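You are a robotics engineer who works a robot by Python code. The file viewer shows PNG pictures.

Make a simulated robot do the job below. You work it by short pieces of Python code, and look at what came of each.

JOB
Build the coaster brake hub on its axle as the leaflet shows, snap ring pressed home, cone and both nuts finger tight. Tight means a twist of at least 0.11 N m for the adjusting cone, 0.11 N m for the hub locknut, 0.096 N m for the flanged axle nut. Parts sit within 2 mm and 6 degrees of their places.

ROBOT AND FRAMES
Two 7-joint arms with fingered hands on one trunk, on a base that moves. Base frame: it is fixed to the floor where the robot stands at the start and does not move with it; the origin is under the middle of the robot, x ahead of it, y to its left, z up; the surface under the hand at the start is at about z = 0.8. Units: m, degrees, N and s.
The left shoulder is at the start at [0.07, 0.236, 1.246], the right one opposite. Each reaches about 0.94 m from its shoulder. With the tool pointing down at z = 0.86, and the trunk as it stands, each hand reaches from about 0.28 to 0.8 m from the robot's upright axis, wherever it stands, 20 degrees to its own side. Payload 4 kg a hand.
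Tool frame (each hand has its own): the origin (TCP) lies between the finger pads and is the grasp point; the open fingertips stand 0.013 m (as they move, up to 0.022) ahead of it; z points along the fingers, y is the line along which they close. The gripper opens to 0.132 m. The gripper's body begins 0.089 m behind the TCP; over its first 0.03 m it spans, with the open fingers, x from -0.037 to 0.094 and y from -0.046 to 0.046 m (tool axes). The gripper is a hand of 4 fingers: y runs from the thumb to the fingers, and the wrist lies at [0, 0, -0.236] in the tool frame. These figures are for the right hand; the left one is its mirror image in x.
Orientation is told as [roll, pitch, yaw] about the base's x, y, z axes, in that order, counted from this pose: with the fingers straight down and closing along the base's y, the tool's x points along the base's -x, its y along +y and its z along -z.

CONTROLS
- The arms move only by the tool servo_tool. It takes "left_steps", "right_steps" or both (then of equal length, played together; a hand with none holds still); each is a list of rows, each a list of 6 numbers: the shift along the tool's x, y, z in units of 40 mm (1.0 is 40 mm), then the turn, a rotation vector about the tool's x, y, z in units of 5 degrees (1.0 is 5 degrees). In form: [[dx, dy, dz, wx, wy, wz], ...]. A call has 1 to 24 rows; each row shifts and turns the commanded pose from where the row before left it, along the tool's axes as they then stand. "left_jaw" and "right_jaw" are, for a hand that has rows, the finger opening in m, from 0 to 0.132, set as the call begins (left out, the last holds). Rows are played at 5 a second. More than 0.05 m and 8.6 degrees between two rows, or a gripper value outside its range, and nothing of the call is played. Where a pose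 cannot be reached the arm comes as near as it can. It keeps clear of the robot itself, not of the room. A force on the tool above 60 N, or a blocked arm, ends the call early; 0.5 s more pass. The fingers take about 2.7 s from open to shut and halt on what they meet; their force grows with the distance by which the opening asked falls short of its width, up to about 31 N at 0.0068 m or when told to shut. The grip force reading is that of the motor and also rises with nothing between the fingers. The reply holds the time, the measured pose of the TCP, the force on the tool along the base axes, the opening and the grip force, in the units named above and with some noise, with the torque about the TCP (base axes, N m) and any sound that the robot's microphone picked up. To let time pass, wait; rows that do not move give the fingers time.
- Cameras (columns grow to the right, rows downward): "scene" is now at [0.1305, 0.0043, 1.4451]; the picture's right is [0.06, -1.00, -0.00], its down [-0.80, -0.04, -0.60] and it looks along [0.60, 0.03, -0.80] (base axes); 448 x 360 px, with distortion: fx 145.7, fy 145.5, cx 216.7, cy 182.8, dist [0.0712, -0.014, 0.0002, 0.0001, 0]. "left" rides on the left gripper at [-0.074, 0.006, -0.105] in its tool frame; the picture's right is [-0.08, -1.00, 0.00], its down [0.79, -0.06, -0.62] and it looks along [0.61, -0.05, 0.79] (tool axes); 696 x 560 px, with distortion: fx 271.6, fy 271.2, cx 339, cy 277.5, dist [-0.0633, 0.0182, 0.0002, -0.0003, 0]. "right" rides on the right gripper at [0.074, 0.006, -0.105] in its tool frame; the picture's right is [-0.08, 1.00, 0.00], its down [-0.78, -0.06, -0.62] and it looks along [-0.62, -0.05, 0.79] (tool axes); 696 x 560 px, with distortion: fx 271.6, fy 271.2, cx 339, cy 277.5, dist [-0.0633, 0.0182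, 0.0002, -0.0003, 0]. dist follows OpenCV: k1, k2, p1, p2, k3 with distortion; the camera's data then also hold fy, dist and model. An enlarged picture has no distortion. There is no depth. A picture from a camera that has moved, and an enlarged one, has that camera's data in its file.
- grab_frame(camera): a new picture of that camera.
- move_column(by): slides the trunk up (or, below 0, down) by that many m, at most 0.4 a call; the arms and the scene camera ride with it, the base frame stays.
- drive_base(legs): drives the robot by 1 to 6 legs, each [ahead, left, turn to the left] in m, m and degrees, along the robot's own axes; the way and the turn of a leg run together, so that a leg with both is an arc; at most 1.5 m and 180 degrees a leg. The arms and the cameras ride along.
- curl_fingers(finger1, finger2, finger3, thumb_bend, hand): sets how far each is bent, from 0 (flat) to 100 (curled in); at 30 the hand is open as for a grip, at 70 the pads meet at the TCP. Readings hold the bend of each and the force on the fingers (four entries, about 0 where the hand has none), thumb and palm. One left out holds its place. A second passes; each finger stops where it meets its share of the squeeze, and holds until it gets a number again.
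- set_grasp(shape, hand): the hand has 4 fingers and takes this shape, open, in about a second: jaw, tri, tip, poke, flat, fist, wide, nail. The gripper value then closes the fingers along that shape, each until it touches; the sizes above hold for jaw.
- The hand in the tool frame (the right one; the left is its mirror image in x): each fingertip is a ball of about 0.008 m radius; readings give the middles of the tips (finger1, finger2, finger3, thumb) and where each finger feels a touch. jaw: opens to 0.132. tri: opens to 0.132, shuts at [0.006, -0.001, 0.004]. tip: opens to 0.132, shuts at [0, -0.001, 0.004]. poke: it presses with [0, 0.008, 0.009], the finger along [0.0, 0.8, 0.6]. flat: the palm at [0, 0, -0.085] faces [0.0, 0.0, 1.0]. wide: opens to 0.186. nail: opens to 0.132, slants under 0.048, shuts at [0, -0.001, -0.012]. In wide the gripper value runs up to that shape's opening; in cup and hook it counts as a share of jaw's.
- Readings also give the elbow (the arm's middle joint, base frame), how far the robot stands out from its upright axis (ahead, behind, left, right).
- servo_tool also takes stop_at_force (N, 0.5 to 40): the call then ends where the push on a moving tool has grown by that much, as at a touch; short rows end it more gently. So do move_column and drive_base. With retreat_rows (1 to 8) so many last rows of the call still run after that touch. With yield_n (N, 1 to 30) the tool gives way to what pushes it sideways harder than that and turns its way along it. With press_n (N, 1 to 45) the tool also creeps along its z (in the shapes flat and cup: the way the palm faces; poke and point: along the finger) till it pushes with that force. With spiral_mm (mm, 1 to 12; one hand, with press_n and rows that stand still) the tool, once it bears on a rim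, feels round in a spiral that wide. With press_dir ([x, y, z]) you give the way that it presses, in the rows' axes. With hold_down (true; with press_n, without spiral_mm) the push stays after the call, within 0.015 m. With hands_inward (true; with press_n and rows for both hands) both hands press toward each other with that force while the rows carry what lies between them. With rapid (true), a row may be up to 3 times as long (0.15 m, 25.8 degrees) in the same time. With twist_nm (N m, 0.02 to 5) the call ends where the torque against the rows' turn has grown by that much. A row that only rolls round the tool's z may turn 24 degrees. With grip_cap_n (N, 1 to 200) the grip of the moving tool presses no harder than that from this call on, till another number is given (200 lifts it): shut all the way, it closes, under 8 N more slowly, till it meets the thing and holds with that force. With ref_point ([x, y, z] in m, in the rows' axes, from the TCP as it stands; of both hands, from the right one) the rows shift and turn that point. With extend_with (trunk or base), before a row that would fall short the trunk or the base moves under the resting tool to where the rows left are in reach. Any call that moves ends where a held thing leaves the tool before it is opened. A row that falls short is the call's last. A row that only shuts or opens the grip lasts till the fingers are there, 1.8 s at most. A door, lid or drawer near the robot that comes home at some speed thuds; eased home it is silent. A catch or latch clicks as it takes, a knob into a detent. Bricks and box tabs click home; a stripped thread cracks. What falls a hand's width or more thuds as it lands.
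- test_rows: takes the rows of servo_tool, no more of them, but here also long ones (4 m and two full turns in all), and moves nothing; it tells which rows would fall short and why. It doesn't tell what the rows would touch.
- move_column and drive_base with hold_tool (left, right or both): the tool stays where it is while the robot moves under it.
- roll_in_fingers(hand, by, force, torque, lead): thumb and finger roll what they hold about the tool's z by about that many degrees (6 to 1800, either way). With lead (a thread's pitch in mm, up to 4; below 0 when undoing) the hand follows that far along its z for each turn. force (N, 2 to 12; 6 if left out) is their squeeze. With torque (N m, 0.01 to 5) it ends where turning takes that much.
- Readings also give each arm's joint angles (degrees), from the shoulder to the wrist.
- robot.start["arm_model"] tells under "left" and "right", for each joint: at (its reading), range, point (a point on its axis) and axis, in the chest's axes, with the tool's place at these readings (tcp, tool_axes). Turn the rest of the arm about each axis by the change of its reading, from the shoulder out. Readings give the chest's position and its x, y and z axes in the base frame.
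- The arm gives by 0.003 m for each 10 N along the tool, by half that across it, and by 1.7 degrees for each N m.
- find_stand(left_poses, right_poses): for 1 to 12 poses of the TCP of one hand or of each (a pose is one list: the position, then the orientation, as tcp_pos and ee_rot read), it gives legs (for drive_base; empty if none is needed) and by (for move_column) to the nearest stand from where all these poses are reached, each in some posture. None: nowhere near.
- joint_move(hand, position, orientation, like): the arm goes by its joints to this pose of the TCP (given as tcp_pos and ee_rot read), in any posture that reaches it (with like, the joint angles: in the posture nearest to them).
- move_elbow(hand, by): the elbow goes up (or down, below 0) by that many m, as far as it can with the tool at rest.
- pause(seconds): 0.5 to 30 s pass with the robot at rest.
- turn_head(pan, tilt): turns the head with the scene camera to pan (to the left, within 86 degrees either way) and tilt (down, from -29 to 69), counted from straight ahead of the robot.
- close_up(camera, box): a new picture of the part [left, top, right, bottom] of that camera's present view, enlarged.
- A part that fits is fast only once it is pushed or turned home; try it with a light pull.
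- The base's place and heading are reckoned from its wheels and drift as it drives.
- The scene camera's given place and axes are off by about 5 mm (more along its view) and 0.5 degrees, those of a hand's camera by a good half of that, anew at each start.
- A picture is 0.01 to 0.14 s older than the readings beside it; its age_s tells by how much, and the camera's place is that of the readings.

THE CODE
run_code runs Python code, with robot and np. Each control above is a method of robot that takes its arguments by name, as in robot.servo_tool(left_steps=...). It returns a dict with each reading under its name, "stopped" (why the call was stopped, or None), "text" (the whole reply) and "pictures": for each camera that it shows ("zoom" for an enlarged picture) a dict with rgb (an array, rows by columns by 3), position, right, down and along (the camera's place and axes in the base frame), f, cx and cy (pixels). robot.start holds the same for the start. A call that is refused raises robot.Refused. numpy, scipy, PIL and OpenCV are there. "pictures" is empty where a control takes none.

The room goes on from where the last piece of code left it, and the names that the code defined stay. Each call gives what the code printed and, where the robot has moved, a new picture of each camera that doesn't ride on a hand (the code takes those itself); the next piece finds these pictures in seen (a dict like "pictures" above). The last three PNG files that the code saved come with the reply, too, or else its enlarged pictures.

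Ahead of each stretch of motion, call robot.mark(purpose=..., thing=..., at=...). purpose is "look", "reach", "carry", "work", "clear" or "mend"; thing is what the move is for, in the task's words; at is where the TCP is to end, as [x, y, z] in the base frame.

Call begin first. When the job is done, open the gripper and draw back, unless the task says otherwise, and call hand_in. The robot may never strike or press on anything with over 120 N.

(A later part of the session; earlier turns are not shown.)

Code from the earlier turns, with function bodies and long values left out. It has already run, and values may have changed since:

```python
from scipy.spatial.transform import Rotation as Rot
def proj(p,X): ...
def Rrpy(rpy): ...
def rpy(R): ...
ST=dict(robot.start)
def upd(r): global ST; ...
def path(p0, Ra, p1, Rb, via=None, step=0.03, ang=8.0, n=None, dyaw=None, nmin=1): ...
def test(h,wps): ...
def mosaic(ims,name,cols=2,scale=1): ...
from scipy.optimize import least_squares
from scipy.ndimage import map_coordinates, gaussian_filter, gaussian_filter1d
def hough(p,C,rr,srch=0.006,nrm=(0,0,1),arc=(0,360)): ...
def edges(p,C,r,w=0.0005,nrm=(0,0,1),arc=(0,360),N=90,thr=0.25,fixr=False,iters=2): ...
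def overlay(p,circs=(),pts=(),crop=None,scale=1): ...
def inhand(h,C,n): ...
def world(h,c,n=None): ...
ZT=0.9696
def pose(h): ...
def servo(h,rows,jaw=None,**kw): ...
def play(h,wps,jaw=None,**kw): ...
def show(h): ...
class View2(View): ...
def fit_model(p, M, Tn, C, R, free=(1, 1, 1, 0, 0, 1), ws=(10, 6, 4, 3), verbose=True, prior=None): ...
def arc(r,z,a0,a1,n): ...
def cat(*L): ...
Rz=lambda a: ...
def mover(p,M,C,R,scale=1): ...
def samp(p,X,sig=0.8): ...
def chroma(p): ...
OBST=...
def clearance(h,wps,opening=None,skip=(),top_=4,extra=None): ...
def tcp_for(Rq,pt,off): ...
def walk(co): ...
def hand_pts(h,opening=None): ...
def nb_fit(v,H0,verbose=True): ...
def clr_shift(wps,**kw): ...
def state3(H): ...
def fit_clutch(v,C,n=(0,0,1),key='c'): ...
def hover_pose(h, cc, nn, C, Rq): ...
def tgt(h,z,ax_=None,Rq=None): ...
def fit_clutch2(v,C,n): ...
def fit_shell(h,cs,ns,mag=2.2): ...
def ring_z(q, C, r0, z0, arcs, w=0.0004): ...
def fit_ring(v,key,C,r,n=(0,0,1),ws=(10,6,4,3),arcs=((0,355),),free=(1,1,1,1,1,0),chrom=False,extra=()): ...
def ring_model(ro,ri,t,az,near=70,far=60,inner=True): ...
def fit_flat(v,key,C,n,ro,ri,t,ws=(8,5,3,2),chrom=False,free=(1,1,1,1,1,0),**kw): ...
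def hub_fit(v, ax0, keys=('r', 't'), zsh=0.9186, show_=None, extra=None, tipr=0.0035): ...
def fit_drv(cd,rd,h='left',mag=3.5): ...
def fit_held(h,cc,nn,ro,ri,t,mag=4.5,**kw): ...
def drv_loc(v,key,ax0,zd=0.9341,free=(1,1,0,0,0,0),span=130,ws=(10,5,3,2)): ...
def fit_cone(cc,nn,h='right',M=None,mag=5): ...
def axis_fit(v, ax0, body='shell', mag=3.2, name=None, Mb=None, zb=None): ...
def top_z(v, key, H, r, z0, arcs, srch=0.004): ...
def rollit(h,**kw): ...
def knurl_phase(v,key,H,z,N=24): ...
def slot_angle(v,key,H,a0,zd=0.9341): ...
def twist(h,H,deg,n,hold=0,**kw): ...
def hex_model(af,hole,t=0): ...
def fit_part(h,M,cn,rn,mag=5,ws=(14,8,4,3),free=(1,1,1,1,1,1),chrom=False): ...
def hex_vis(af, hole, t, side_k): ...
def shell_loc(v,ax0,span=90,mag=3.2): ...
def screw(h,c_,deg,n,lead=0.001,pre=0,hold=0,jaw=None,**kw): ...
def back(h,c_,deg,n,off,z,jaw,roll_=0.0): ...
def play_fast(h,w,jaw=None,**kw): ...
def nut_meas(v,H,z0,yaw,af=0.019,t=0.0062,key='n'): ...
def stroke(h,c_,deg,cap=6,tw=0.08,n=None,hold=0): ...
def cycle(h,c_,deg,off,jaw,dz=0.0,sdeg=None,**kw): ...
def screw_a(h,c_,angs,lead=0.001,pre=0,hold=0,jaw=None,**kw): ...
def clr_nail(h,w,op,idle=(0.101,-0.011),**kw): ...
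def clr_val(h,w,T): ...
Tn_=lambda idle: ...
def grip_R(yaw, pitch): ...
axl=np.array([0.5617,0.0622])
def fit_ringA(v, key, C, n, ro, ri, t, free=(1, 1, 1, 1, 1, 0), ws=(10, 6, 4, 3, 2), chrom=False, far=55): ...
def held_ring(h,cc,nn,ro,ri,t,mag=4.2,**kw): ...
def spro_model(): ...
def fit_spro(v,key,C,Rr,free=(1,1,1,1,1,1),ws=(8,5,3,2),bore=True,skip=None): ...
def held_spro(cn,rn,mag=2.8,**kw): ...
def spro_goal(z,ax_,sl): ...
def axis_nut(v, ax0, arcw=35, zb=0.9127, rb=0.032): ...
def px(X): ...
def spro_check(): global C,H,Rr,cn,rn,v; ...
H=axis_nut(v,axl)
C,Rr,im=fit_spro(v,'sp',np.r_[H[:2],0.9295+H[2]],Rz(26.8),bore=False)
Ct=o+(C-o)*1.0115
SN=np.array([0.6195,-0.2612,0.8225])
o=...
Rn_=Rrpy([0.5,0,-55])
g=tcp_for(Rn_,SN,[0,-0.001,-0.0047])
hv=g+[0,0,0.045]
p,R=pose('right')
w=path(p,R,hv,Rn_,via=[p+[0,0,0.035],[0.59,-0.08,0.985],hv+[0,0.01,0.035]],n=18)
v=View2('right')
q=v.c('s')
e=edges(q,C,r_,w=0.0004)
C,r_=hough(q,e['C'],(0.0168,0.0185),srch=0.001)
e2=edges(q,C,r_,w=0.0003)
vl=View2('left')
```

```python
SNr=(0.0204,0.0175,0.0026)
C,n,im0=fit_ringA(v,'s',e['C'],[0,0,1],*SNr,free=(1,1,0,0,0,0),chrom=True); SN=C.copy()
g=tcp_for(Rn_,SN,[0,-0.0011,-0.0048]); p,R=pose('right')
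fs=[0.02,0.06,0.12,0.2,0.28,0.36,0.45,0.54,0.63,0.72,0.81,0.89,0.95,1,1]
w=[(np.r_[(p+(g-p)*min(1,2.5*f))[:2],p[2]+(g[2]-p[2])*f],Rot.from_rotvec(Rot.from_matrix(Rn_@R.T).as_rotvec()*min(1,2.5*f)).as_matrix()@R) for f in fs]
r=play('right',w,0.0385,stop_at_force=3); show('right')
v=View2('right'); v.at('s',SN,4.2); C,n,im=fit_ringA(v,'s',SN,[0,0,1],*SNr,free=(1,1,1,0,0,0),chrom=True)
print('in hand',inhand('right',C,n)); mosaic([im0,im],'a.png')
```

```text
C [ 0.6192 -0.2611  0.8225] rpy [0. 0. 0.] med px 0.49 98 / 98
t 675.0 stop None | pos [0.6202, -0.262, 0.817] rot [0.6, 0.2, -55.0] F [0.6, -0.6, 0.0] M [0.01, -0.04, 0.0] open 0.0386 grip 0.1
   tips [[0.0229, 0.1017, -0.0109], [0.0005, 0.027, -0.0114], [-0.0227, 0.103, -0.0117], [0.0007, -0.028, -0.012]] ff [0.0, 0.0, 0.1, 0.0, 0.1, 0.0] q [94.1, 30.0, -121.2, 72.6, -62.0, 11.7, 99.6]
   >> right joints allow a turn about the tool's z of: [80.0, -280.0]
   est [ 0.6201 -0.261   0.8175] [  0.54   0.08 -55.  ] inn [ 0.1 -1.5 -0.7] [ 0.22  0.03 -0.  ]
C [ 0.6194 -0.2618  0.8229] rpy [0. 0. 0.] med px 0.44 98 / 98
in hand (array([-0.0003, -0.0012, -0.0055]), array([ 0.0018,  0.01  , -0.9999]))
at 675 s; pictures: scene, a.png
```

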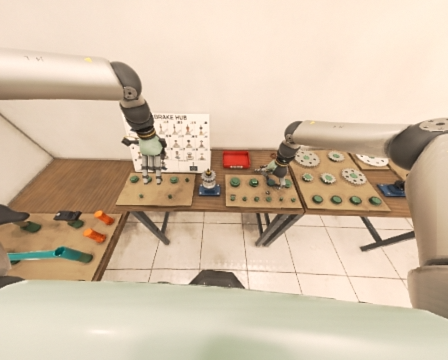

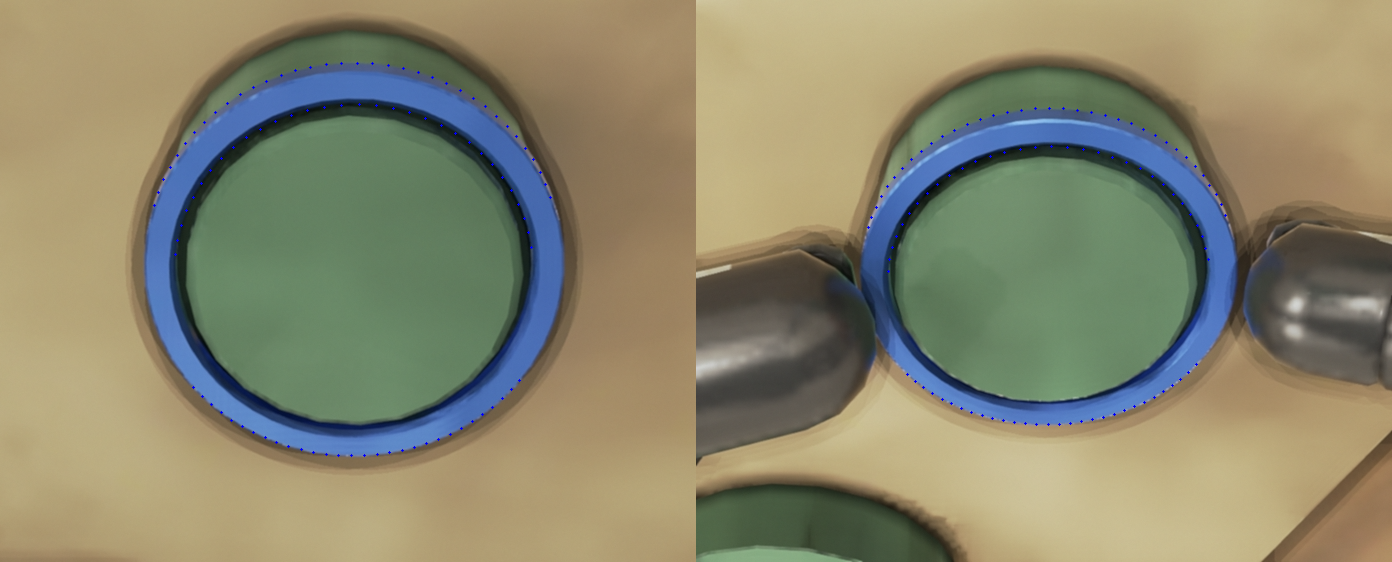

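```python
SNr=(0.0204,0.0178,0.0024)
r=servo('right',[[0,0.0003/0.04,-0.0004/0.04,0,0,0]]+[np.zeros(6)]*4,0.028,grip_cap_n=5); show('right')
cc,nn=inhand('right',C,n); v,cc,nn,im0=held_ring('right',cc,nn,*SNr,chrom=True)
tc=ST['right_touch']
if tc[1] and tc[3] and abs(nn[1])<0.06 and abs(nn[0])<0.1 and -0.0065<cc[2]<-0.003:
    robot.mark(purpose='carry',thing='snap ring',at=[0.5616,0.063,0.927])
    p,R=pose('right'); r=play('right',[(p+[0,0,dz],R) for dz in (0.0015,0.004,0.008,0.014,0.021)]); show('right')
    v,cc,nn,im=held_ring('right',cc,nn,*SNr,chrom=True); mosaic([im0,im],'a.png')
else: mosaic([im0],'a.png',cols=1)
```

```text
t 676.9 stop None | pos [0.6198, -0.2616, 0.8171] rot [0.6, 0.2, -55.0] F [-2.0, -0.6, 2.1] M [-0.01, 0.0, 0.01] open 0.0333 grip 4.9
   tips [[0.0235, 0.0897, -0.0022], [-0.0003, 0.023, -0.0119], [-0.0226, 0.0857, 0.0001], [-0.0001, -0.0267, -0.0129]] ff [0.0, 2.3, 0.0, 0.1, 4.5, 0.0] q [94.2, 30.1, -121.3, 72.7, -62.1, 11.7, 99.6]
   >> right_touch: [-, [0.0011, 0.0192, -0.0055], -, [0.0003, -0.0218, -0.0049]]
   >> right joints allow a turn about the tool's z of: [80.0, -280.0]
   est [ 0.6204 -0.2609  0.8177] [  0.58   0.13 -55.01] inn [-0.8 -0.9 -0.7] [0.1  0.03 0.01]
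C [ 0.6191 -0.2626  0.8221] rpy [ 0.  -0.8  0. ] med px 0.53 97 / 98
in hand [-0.6764 -2.0117 -4.3906] [ 0.0096 -0.0014 -1.    ]
t 678.3 stop None | pos [0.6206, -0.2603, 0.8386] rot [0.7, 0.1, -55.0] F [-0.5, 0.3, -0.3] M [0.02, 0.02, 0.03] open 0.0311 grip 4.7
   tips [[0.023, 0.0828, 0.0014], [0.0001, 0.024, -0.0109], [-0.0226, 0.0857, 0.0001], [0.0002, -0.0255, -0.0131]] ff [0.0, 3.5, 0.1, 0.0, 4.5, 0.1] q [96.2, 31.0, -120.3, 74.5, -64.1, 12.0, 99.9]
   >> right_touch: [-, [0.0011, 0.0189, -0.0032], -, [-0.0005, -0.0212, -0.006]]
   >> right joints allow a turn about the tool's z of: [80.0, -280.0]
   est [ 0.6204 -0.2608  0.8387] [  0.62   0.13 -55.01] inn [ 0.2  0.6 -0.1] [ 0.03 -0.11  0.01]
C [ 0.6196 -0.2619  0.8423] rpy [-1.4  1.4 -0. ] med px 0.55 98 / 98
in hand [-0.6966 -1.3596 -3.7412] [ 0.0088  0.0452 -0.9989]
at 678 s; pictures: scene, a.png
```

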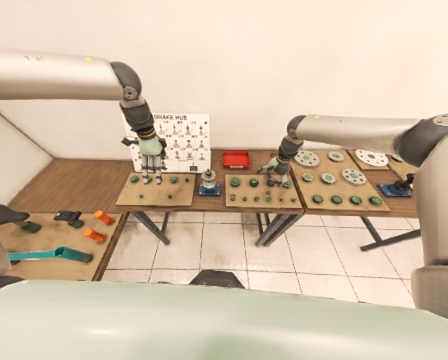

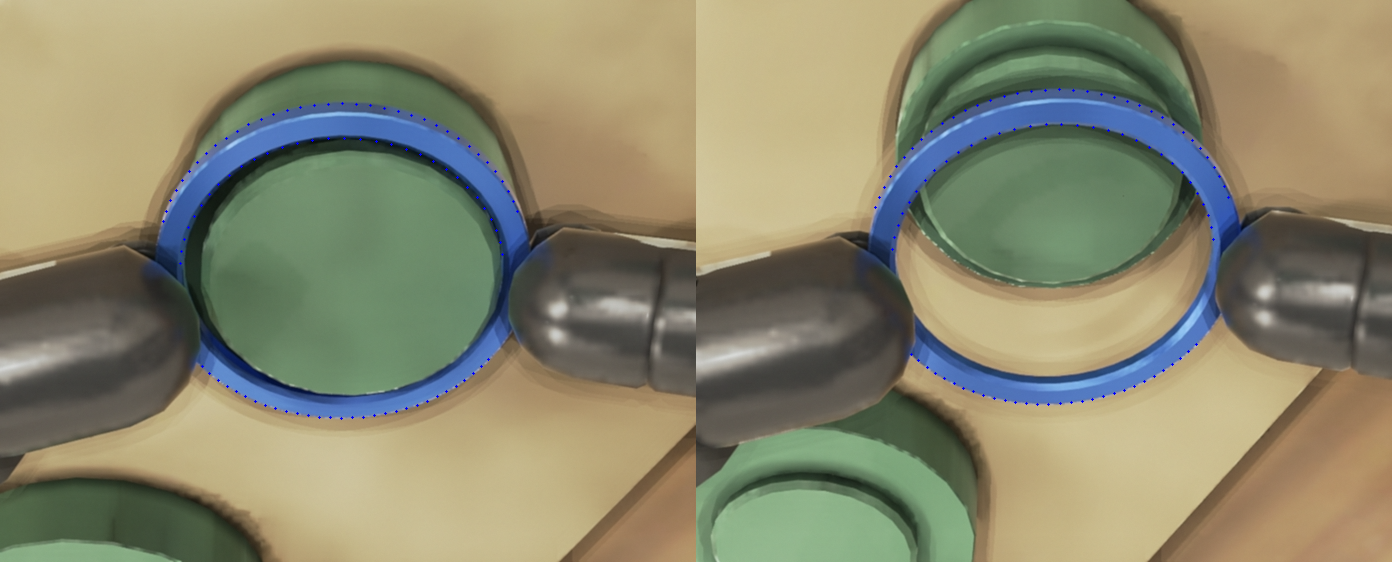

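```python
p,R=pose('right'); v.at('f',p+R@np.array([0,0.020,-0.003]),12); v.at('th',p+R@np.array([0,-0.022,-0.004]),12)
vl=View2('left'); vl.at('s',p+[0,0,0.004],16)
mosaic([v.z['th'],v.z['f'],vl.z['s']['rgb'][::-1,::-1]],'a.png')
```

```text
at 678 s; pictures: a.png
```

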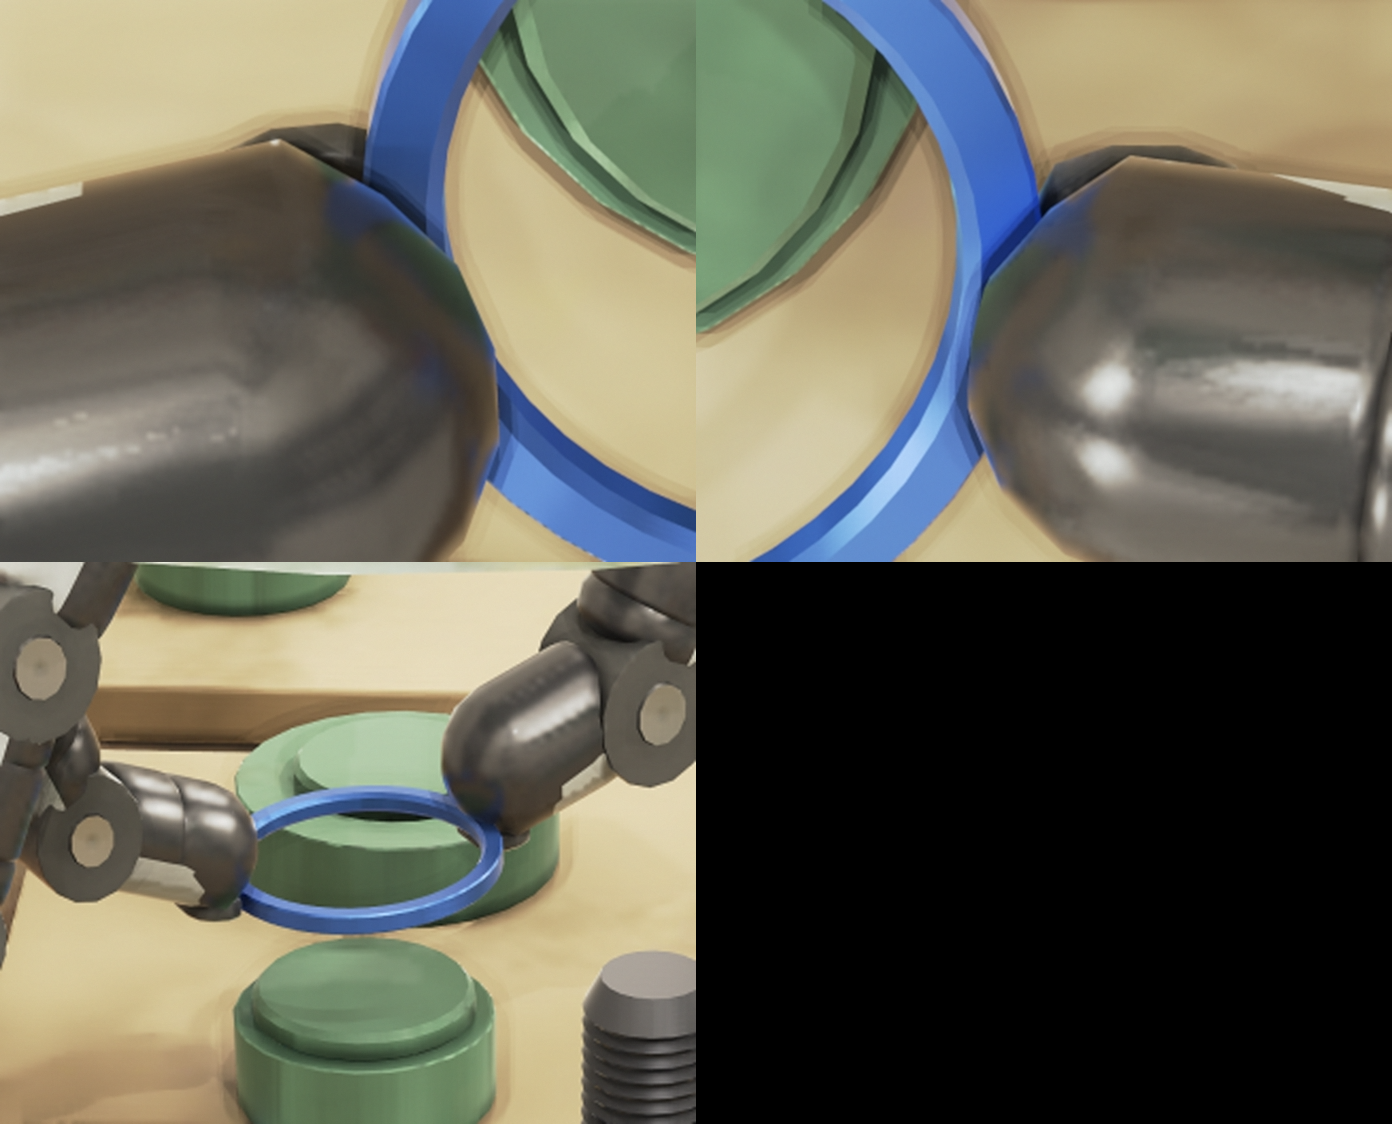

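```python
r=upd(robot.pause(seconds=1.5)); show('right')
v,cc,nn,im=held_ring('right',cc,nn,*SNr,chrom=True)
p,R=pose('right'); Rq=Rrpy([0.5,0,-70])
goal,Rq=hover_pose('right',cc,nn,np.r_[axl,0.966],Rq); print(goal,rpy(Rq))
w=path(p,R,goal,Rq,via=[p+[0,0,0.045],[0.575,-0.05,0.988],goal+[0,0,0.032]],n=23)
clearance('right',w,None,skip=('snap',)); test('right',w); mosaic([im],'a.png',cols=1)
```

```text
t 679.8 stop None | pos [0.6206, -0.2603, 0.8383] rot [0.6, 0.2, -55.0] F [1.4, 0.2, -0.4] M [-0.02, 0.0, -0.02] open 0.0316 grip 5.0
   tips [[0.023, 0.0828, 0.0014], [-0.0005, 0.0228, -0.0104], [-0.0226, 0.0857, 0.0001], [0.0002, -0.0255, -0.0131]] ff [0.0, 3.8, 0.0, 0.0, 5.7, 0.1] q [96.1, 30.9, -120.3, 74.4, -64.1, 12.1, 99.9]
   >> right_touch: [-, [0.0009, 0.0191, -0.0044], -, [-0.0005, -0.0216, -0.0057]]
   est [ 0.6204 -0.2605  0.8386] [  0.64   0.12 -54.99] inn [ 0.2  0.6 -0.1] [ 0.03 -0.11  0.01]
C [ 0.6191 -0.2621  0.8424] rpy [-0.9  0.5  0. ] med px 0.51 98 / 98
in hand [-0.7188 -2.0186 -3.8844] [ 0.0091  0.0275 -0.9996]
[0.5634 0.0636 0.9622] [  1.5784   0.5235 -69.9951]
clear: [('axle', np.float64(9.5), 22, 'ttip'), ('hubnut', np.float64(16.2), 22, 'ttip'), ('hubcone', np.float64(21.3), 22, 'ttip'), ('hubdrv', np.float64(31.2), 22, 'ttip')]
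every row is in reach
right fingertips at the last pose, as now bent (base frame): [[0.632, 0.114, 0.961], [0.584, 0.072, 0.971], [0.651, 0.072, 0.962], [0.538, 0.055, 0.972]]
at 680 s; pictures: scene, a.png
```

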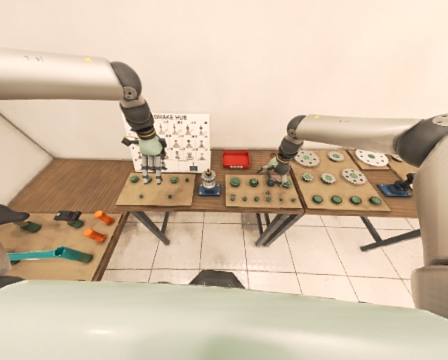

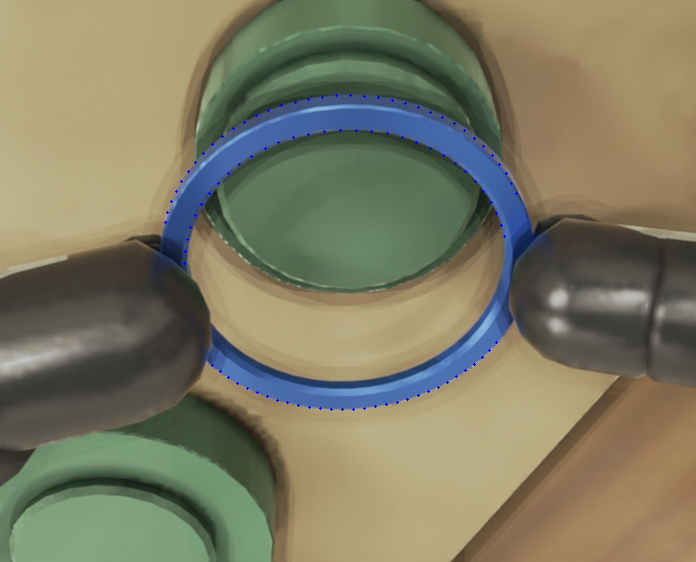

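```python
r=play('right',w+[w[-1]]); show('right')
if not r['stopped']:
    v,cc,nn,im=held_ring('right',cc,nn,*SNr,chrom=True)
    def axis_spro(v,ax0):
        # axis from the axle tip; height from the fitted sprocket
        v.at('t',np.r_[ax0[:2],ZT],6); qt=v.c('t'); Ct,_=hough(qt,np.r_[ax0[:2],ZT],(0.0034,0.0036),srch=0.0025); et=edges(qt,Ct,0.0035,w=0.0003); return et['C']
    T_=axis_spro(v,axl); H=axis_fit(v,axl,Mb=cat(arc(0.032,0,110-50,110+50,40)),zb=0.9127); C,n=world('right',cc,nn); print('ring',C,n)
    vl=View2('left'); vl.at('h',np.r_[axl,0.945],6)
    mosaic([im,v.ims[0],vl.z['h']['rgb'][::-1,::-1]],'a.png')
```

```text
t 685.6 stop None | pos [0.5624, 0.0648, 0.9586] rot [1.4, 0.1, -69.6] F [0.3, -1.1, 1.0] M [-0.01, 0.0, 0.01] open 0.0316 grip 5.1
   tips [[0.023, 0.0828, 0.0014], [-0.0005, 0.0228, -0.0104], [-0.0226, 0.0857, 0.0001], [0.0002, -0.0255, -0.0131]] ff [0.0, 3.8, 0.0, 0.0, 7.1, 0.0] q [108.1, -4.5, -113.8, 73.4, -69.7, 23.0, 148.2]
   >> right_touch: [-, [0.0005, 0.0183, -0.0034], -, [-0.0008, -0.022, -0.0059]]
   >> right joints allow a turn about the tool's z of: [30.0, -340.0]
   est [0.5626 0.0646 0.9587] [  1.44   0.19 -69.68] inn [-1.   1.2 -3.6] [-0.46  0.02  0.4 ]
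C [0.5613 0.0632 0.9625] rpy [-1.1  0.3 -0. ] med px 0.48 98 / 98
in hand [-0.7374 -1.902  -3.7082] [ 0.0193  0.0361 -0.9992]
tip [0.5612 0.0617] 3.51 body [0.5614 0.0624] -> axis [0.5612 0.0626] dz 0.99
ring [0.5613 0.0632 0.9625] [0.0051 0.0195 0.9998]
at 686 s; pictures: scene, a.png
```

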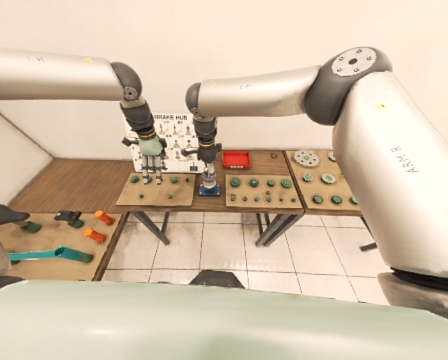

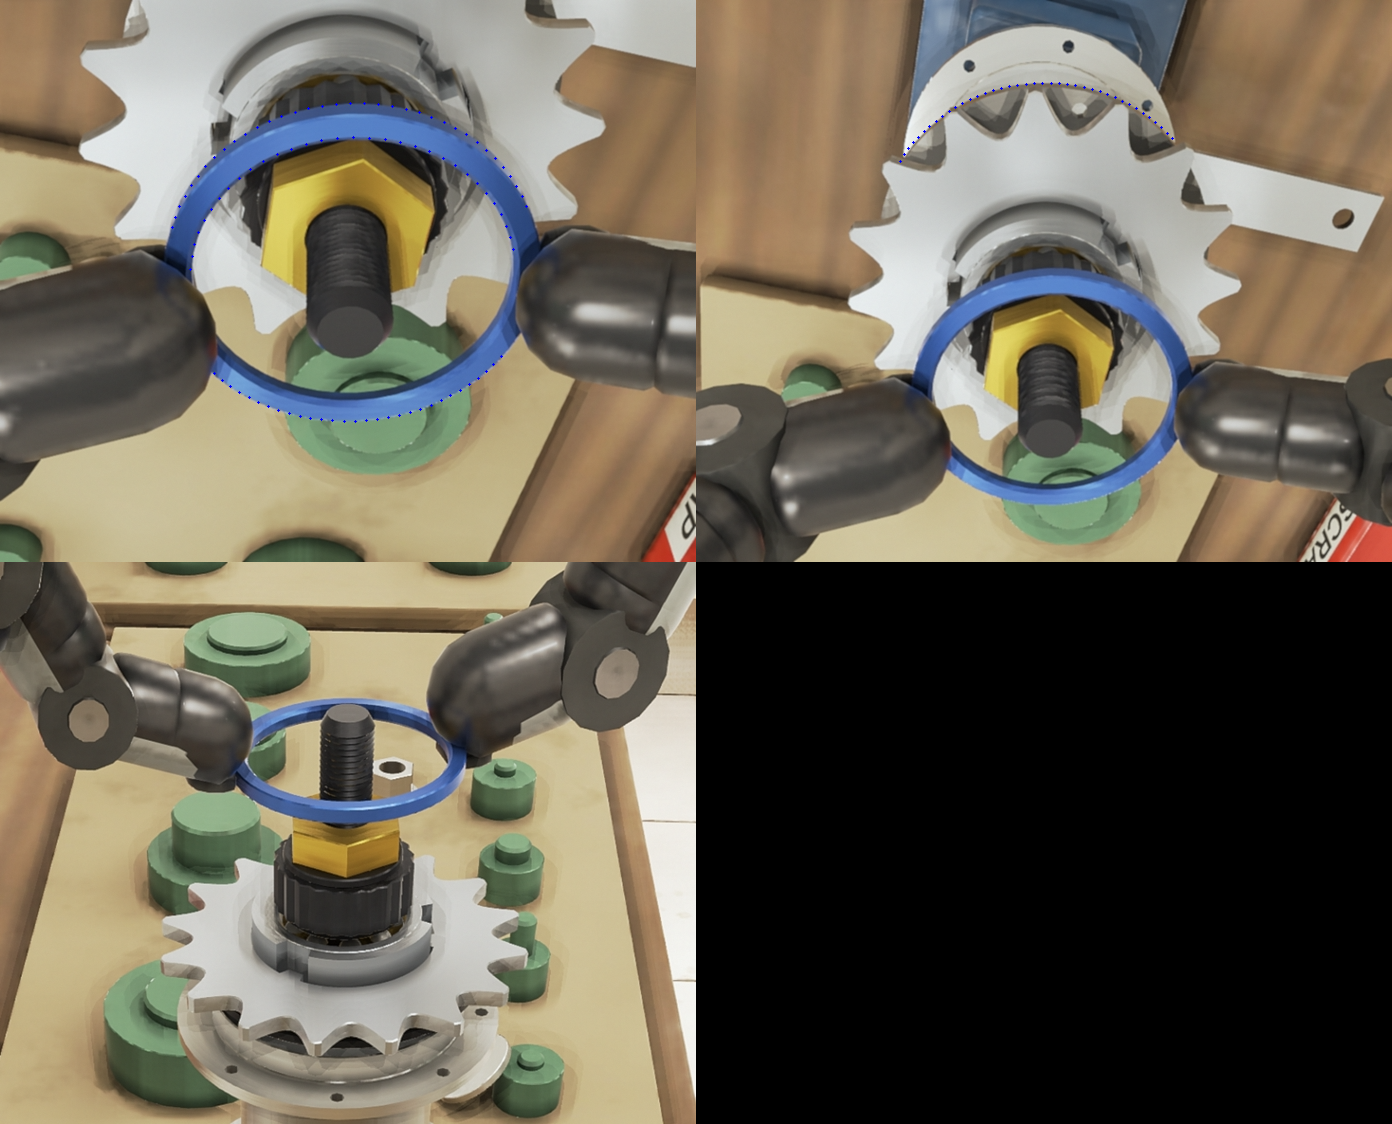

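```python
d_=np.r_[H[:2]-C[:2],0.9392-(C[2]-H[2])]; p,R=pose('right')
w=[(p+d_*np.array([min(1,f*2),min(1,f*2),f]),R) for f in (0.12,0.35,0.6,0.82,0.95,1,1)]
r=play('right',w,stop_at_force=3); show('right')
MF=cat(arc(0.032,0,110-50,110+50,40))
def snap_check():
    global v,cc,nn,C,n,H,vl,Cl,nl,Hl
    v,cc,nn,im=held_ring('right',cc,nn,*SNr,chrom=True,far=50); H=axis_nut(v,axl,arcw=30); C,n=world('right',cc,nn); print('R: ring-axis',((C[:2]-H[:2])*1000).round(2),'top',round(C[2]-H[2],5),n)
    iml=snap_left(C-H+np.r_[axl,0],n); return im,iml
def snap_left(C0,n0=(0,0,1),free=(1,1,1,1,1,0)):
    global vl,Cl,nl,Hl
    vl=View2('left'); vl.at('h',np.r_[axl,0.94],8); vl.at('t',np.r_[axl,ZT],10); qt=vl.c('t'); q=vl.c('h')
    Ct,_=hough(qt,np.r_[axl,ZT],(0.0034,0.0036),srch=0.004); et=edges(qt,Ct,0.0035,w=0.0003); o=q['position']
    # put the tip on the known axis along the view by shifting the height
    k=(o[1]-axl[1])/(o[1]-et['C'][1]); Tt=o+(et['C']-o)*k; Hl=np.r_[Tt[:2],Tt[2]-ZT]
    M=cat(arc(SNr[0],-SNr[2],90-60,90+60,36),arc(SNr[1],0,90-70,90+70,32))
    Cl,Rl_=fit_model(chroma(q),*M,np.array(C0)-np.r_[axl,0]+Hl,np.eye(3),free=(1,0,1,0,1,0),ws=(14,8,4,3,2),verbose=False); nl=Rl_[:,2]
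    print('L: ring-axis x',round((Cl[0]-Hl[0])*1000,2),'near-side top',round(Cl[2]-Hl[2],5),'tilt about y',round(np.degrees(np.arcsin(nl[0])),1),'Hl',Hl)
    return mover(q,M[0],Cl,Rl_)[::-1,::-1]
mosaic(snap_check(),'a.png')
```

```text
t 687.1 stop None | pos [0.5615, 0.0633, 0.936] rot [1.3, 0.0, -69.6] F [0.0, 0.9, -0.5] M [0.03, 0.0, -0.02] open 0.0316 grip 4.9
   tips [[0.023, 0.0828, 0.0014], [-0.0005, 0.0228, -0.0104], [-0.0226, 0.0857, 0.0001], [0.0002, -0.0255, -0.0131]] ff [0.1, 3.7, 0.0, 0.0, 7.2, 0.0] q [105.7, -4.5, -114.5, 73.2, -68.6, 21.0, 148.3]
   >> right_touch: [-, [0.0009, 0.0185, -0.0035], -, [0.0005, -0.0225, -0.0056]]
   >> right joints allow a turn about the tool's z of: [30.0, -340.0]
   est [0.5623 0.0637 0.9363] [  1.36   0.1  -69.64] inn [-1.3 -0.7 -0.5] [-0.18  0.04  0.07]
C [0.5608 0.0622 0.9404] rpy [-0.9  0.4  0. ] med px 0.52 86 / 98
in hand [-0.8333 -1.9368 -3.6513] [ 0.0147  0.0351 -0.9993]
nut [0.5615 0.0619] corner 215.4 flange [0.5609 0.062 ] -> axis [0.5614 0.0624] dz 0.63
R: ring-axis [-0.55 -0.2 ] top 0.93972 [0.0063 0.0161 0.9998]
L: ring-axis x -0.84 near-side top 0.94139 tilt about y 0.3 Hl [ 0.5615  0.0622 -0.0003]
at 687 s; pictures: scene, a.png
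```

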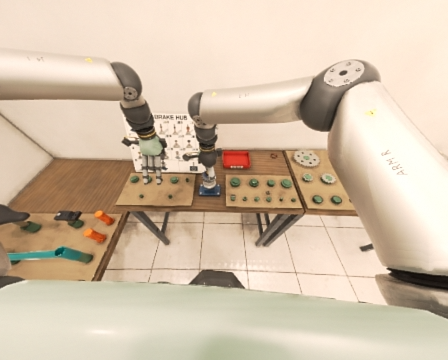

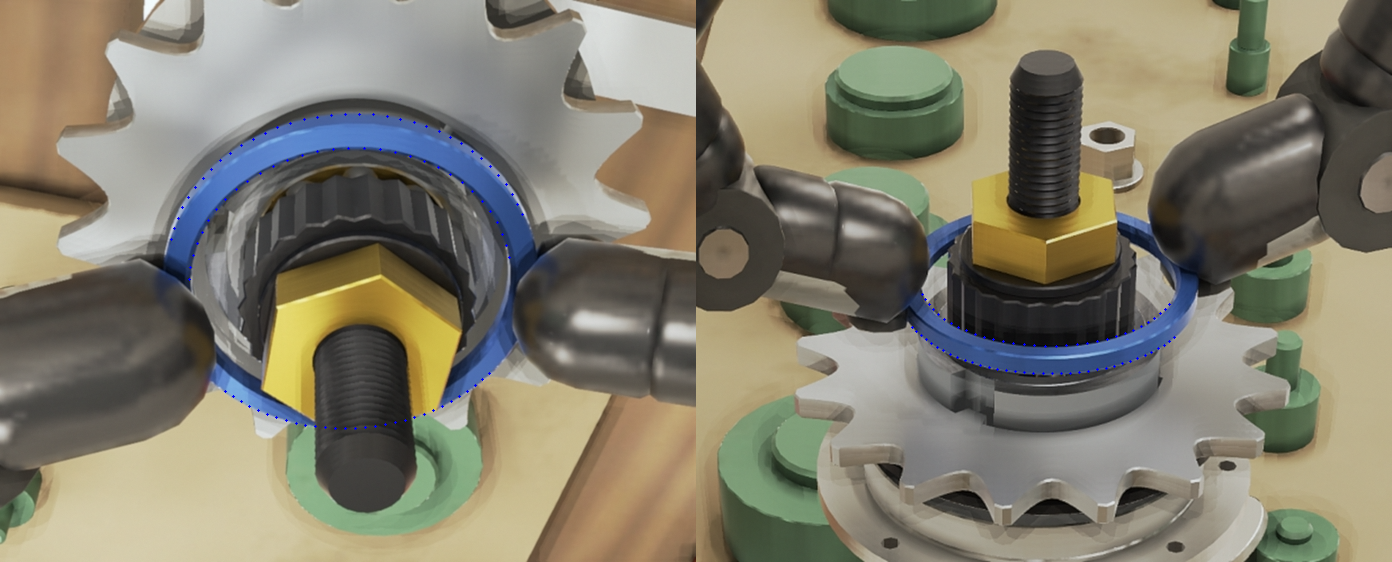

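```python
def fit_spro_only(v,key,H0,sk=None):
    C,Rr,im=fit_spro(v,key,np.r_[H0[:2],0.9293+H0[2]],Rz(26.8),bore=False,skip=sk,free=(1,1,1,0,0,1)); o=v.c(key)['position']; return o+(C-o)*1.0115,im
q=vl.c('h'); vl.at('h6',np.r_[axl,0.945],6); q=vl.c('h6')
circs=[(Hl+[0,0,0.9341],0.0172),(Hl+[0,0,ZT],0.0035),(Hl+[0,0,0.9281],0.035),(Hl+[0,0,0.9127],0.032),(Hl+[0,0,0.944],0.0127)]
Cw=C-H+Hl
im1=overlay(q,circs,scale=2)[::-1,::-1]; im2=overlay(q,[(Cw,0.0204,n),(Cw-n*0.0024,0.0204,n),(Cw,0.0178,n)],scale=2)[::-1,::-1]
mosaic([im1],'a.png',cols=1); mosaic([im2],'b.png',cols=1); print(q['position'])
```

```text
[0.5486 0.3373 1.0907]
at 687 s; pictures: a.png, b.png
```

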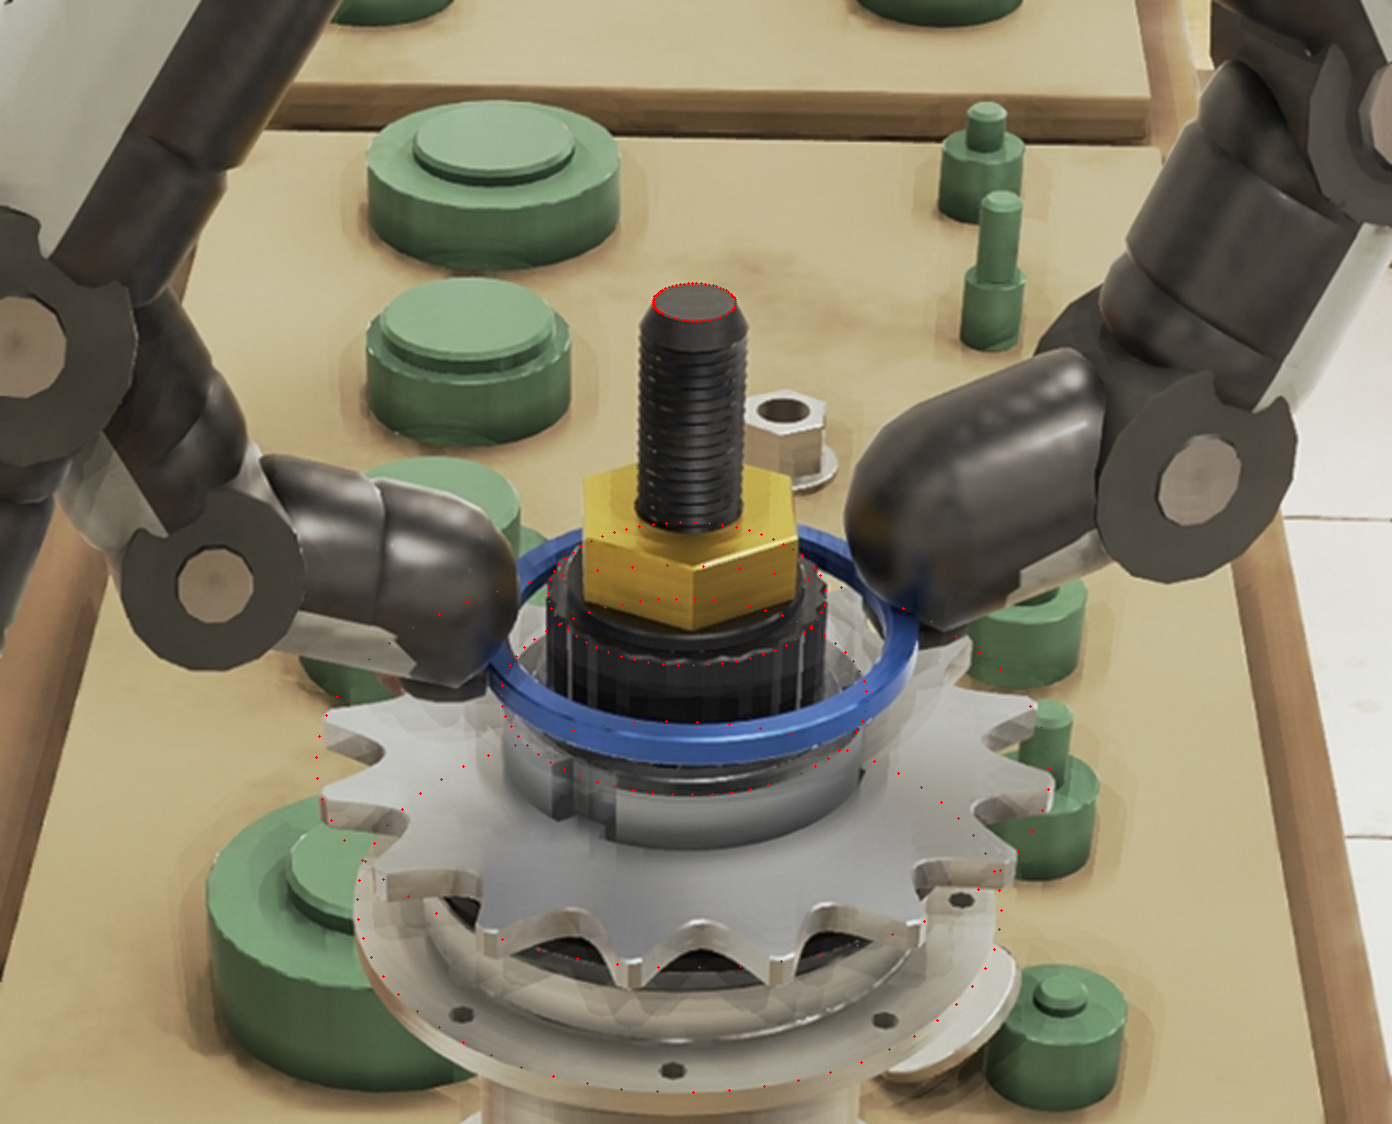

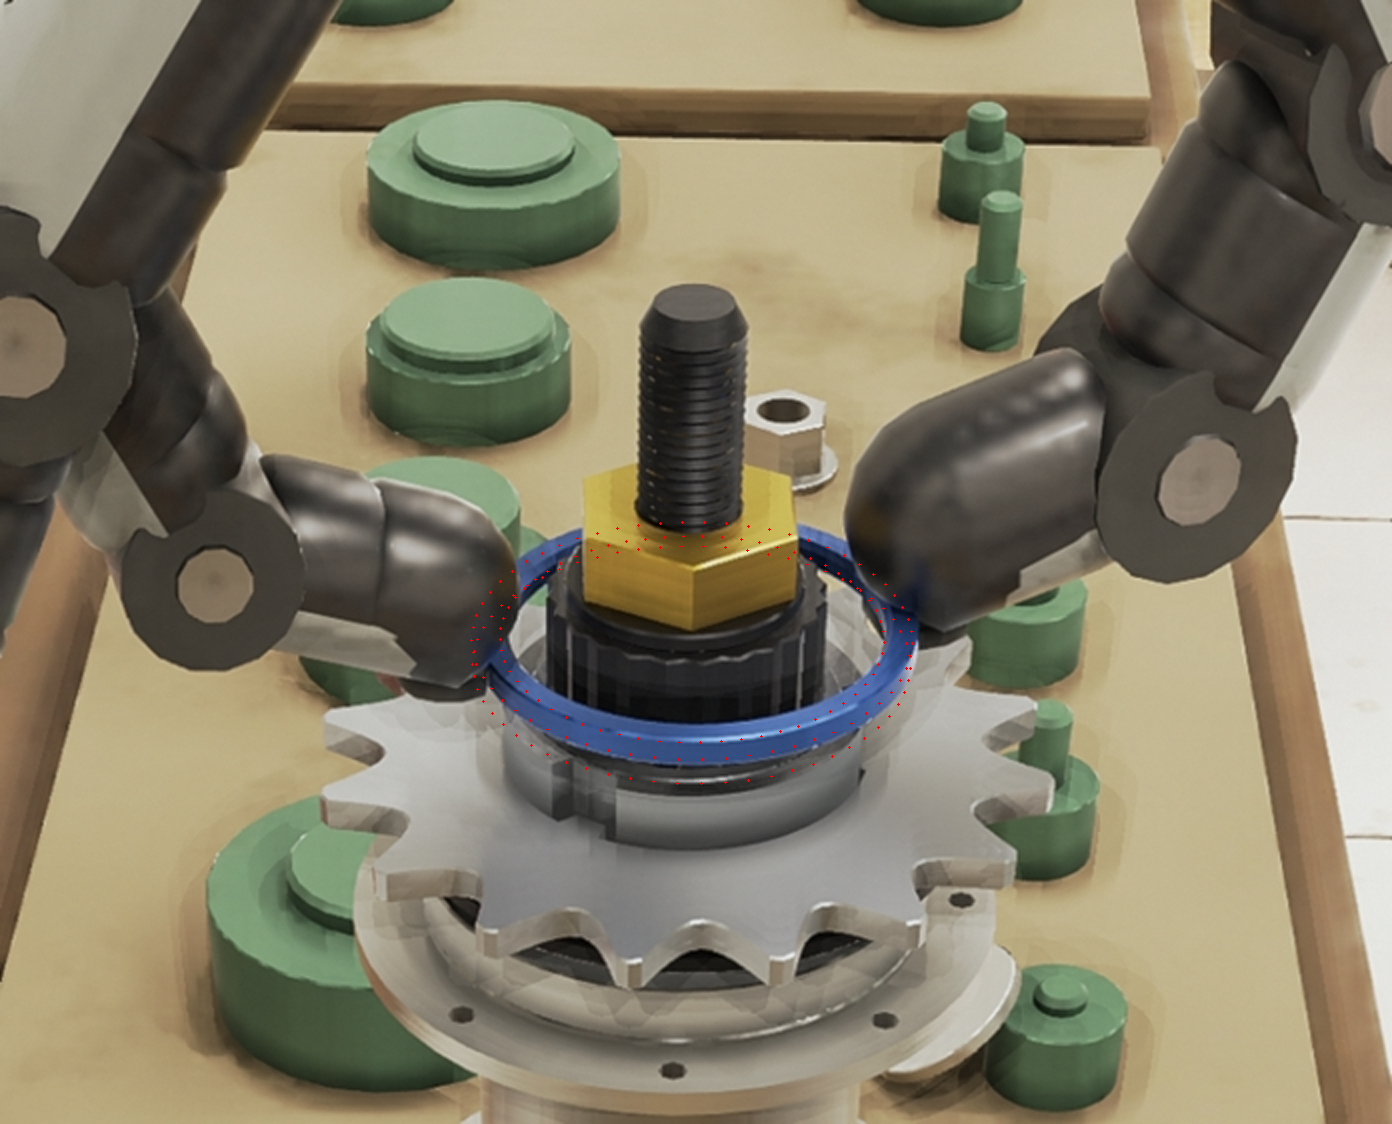

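```python
def edge_pts(p,X,T,w):
    if '_f0.8' not in p: samp(p,X[:1])
    im=p['_f0.8']; Hh,W=im.shape[:2]; uv=proj(p,X); t=proj(p,X+1e-4*T)-uv; t/=np.linalg.norm(t,axis=1)[:,None]; nr=np.c_[-t[:,1],t[:,0]]
    s=np.arange(-w,w+0.01,0.5); S=uv[:,None]+s[None,:,None]*nr[:,None]
    I=np.stack([map_coordinates(im[...,c],[S[...,1],S[...,0]],order=1,mode='nearest') for c in range(3)],-1)
    G=np.linalg.norm(gaussian_filter1d(I,1.5,axis=1,order=1),axis=-1); j=G.argmax(1); gm=G.max(1)
    ok=(j>0)&(j<len(s)-1)&(gm>0.35*np.median(gm)); return uv+s[j][:,None]*nr,nr,ok
def ring_joint(views,x0,free=8,ws=(12,8,5,3,2)):
    # views: (picture, hub offset H, list of (kind, a0, a1)); x: centre rel. to hub (mm), tilt (deg), ro, ri, t (mm)
    x=np.array(x0,float)
    def model(x,H,arcs):
        Rr=Rot.from_rotvec([x[3],x[4],0],degrees=True).as_matrix(); L=[]
        for kind,a0,a1 in arcs:
            r_=x[5] if kind[0]=='o' else x[6]; z=0 if kind[1]=='t' else -x[7]; L.append(arc(r_/1000,z/1000,a0,a1,max(4,int((a1-a0)/3))))
        M,T=cat(*L); return H+x[:3]/1000+M@Rr.T,T@Rr.T
    for w in ws:
        E=[edge_pts(p,*model(x,H,a),w) for p,H,a in views]
        def f(y):
            xx=np.r_[y,x[free:]]; return np.concatenate([((proj(p,model(xx,H,a)[0])-e[0])*e[1]).sum(1)[e[2]] for (p,H,a),e in zip(views,E)]+[(y-np.array(x0[:free]))*0.05])
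        o=least_squares(f,x[:free],loss='cauchy',f_scale=0.8); x[:free]=o.x
    print('joint: xy',x[:2].round(2),'top',x[2].round(2),'tilt',x[3:5].round(1),'ro ri t',x[5:].round(2),'med',np.median(abs(o.fun)).round(2))
    return x,[mover(p,model(x,H,a)[0],np.zeros(3),np.eye(3)) for p,H,a in views]
AR=[('ob',110-70,110+70),('ot',290-55,290-35),('ot',290+35,290+50),('it',110-75,110+75)]
AL=[('ob',35,150),('it',35,150),('ot',215,232),('ot',305,325),('ib',215,228),('ib',310,325)]
xs,ims=ring_joint([(chroma(v.c('r')),H,AR),(chroma(vl.c('h')),Hl,AL)],[-1.0,1.0,941.6,-0.9,0.4,20.0,17.45,2.3])
mosaic([ims[0],ims[1][::-1,::-1]],'a.png')
```

```text
joint: xy [-1.15  1.59] top 942.32 tilt [-0.2  0.9] ro ri t [20.09 17.35  2.45] med 0.44
at 687 s; pictures: a.png
```

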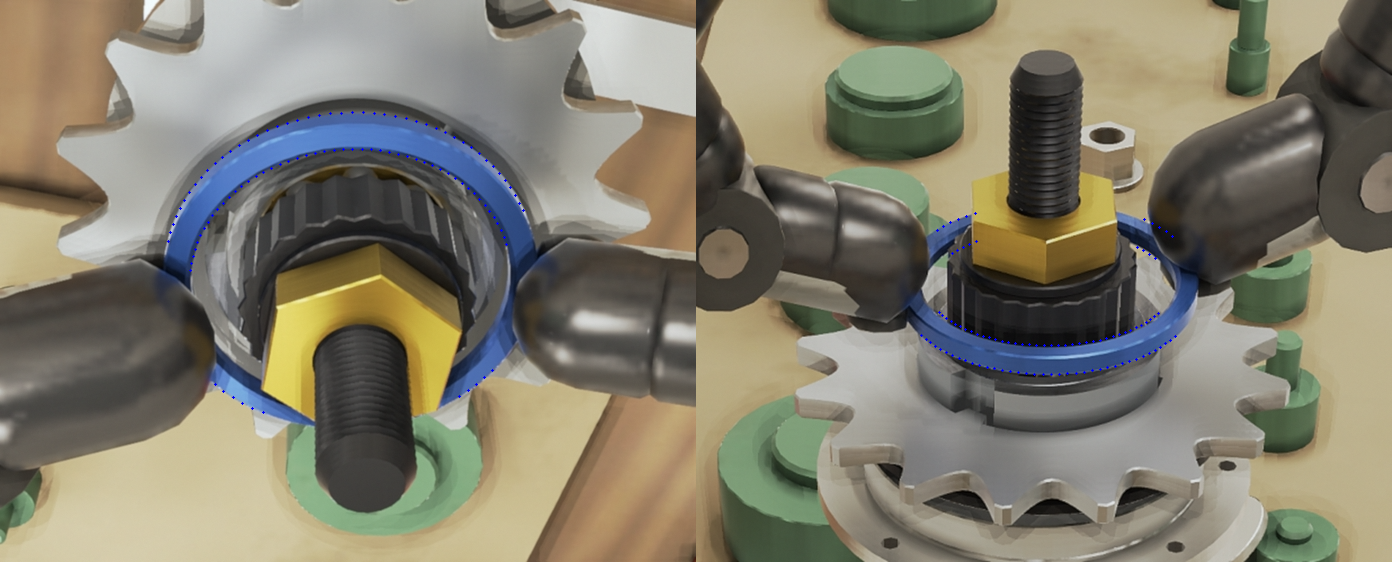

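```python
d_=np.array([0.00112,-0.0015,-0.0046]); p,R=pose('right')
r=play('right',[(p+d_*np.array([min(1,f*2),min(1,f*2),f]),R) for f in (0.25,0.6,0.9,1,1)],stop_at_force=3); show('right')
def snap_joint(x0,free=5,AR_=None,AL_=None):
    global v,H,vl,Hl
    v=View2('right'); H=axis_nut(v,axl,arcw=30); v.at('r',H+np.array(x0[:3])/1000,4.2)
    vl=View2('left'); vl.at('h',np.r_[axl,0.94],8); vl.at('t',np.r_[axl,ZT],10); qt=vl.c('t'); o=qt['position']
    Ct,_=hough(qt,np.r_[axl,ZT],(0.0034,0.0036),srch=0.004); et=edges(qt,Ct,0.0035,w=0.0003)
    k=(o[1]-axl[1])/(o[1]-et['C'][1]); Tt=o+(et['C']-o)*k; Hl=np.r_[Tt[:2],Tt[2]-ZT]
    x,ims=ring_joint([(chroma(v.c('r')),H,AR_ or AR),(chroma(vl.c('h')),Hl,AL_ or AL)],x0,free=free)
    return x,[ims[0],ims[1][::-1,::-1]]
xs,ims=snap_joint(np.r_[0,0,937.7,xs[3:]]); mosaic(ims,'a.png')
```

```text
t 688.5 stop None | pos [0.5631, 0.0615, 0.9333] rot [1.3, 0.1, -69.6] F [-0.1, 0.7, -0.3] M [0.03, 0.01, 0.02] open 0.0316 grip 4.6
   tips [[0.023, 0.0828, 0.0014], [-0.0005, 0.0228, -0.0104], [-0.0226, 0.0857, 0.0001], [0.0002, -0.0255, -0.0131]] ff [0.0, 3.7, 0.1, 0.0, 7.3, 0.0] q [105.3, -4.4, -114.7, 73.0, -68.4, 20.7, 148.1]
   >> right_touch: [-, [0.001, 0.0189, -0.0033], -, [0.0003, -0.0221, -0.0067]]
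   >> right joints allow a turn about the tool's z of: [30.0, -340.0]
   est [0.5634 0.062  0.9324] [  1.33   0.1  -69.63] inn [-0.4 -0.7  1.2] [-0.02  0.04  0.04]
nut [0.5612 0.0618] corner 215.4 flange [0.5606 0.062 ] -> axis [0.5611 0.0623] dz 0.51
joint: xy [0.24 0.18] top 938.28 tilt [-0.1  0.8] ro ri t [20.09 17.35  2.45] med 0.47
at 688 s; pictures: scene, a.png
```

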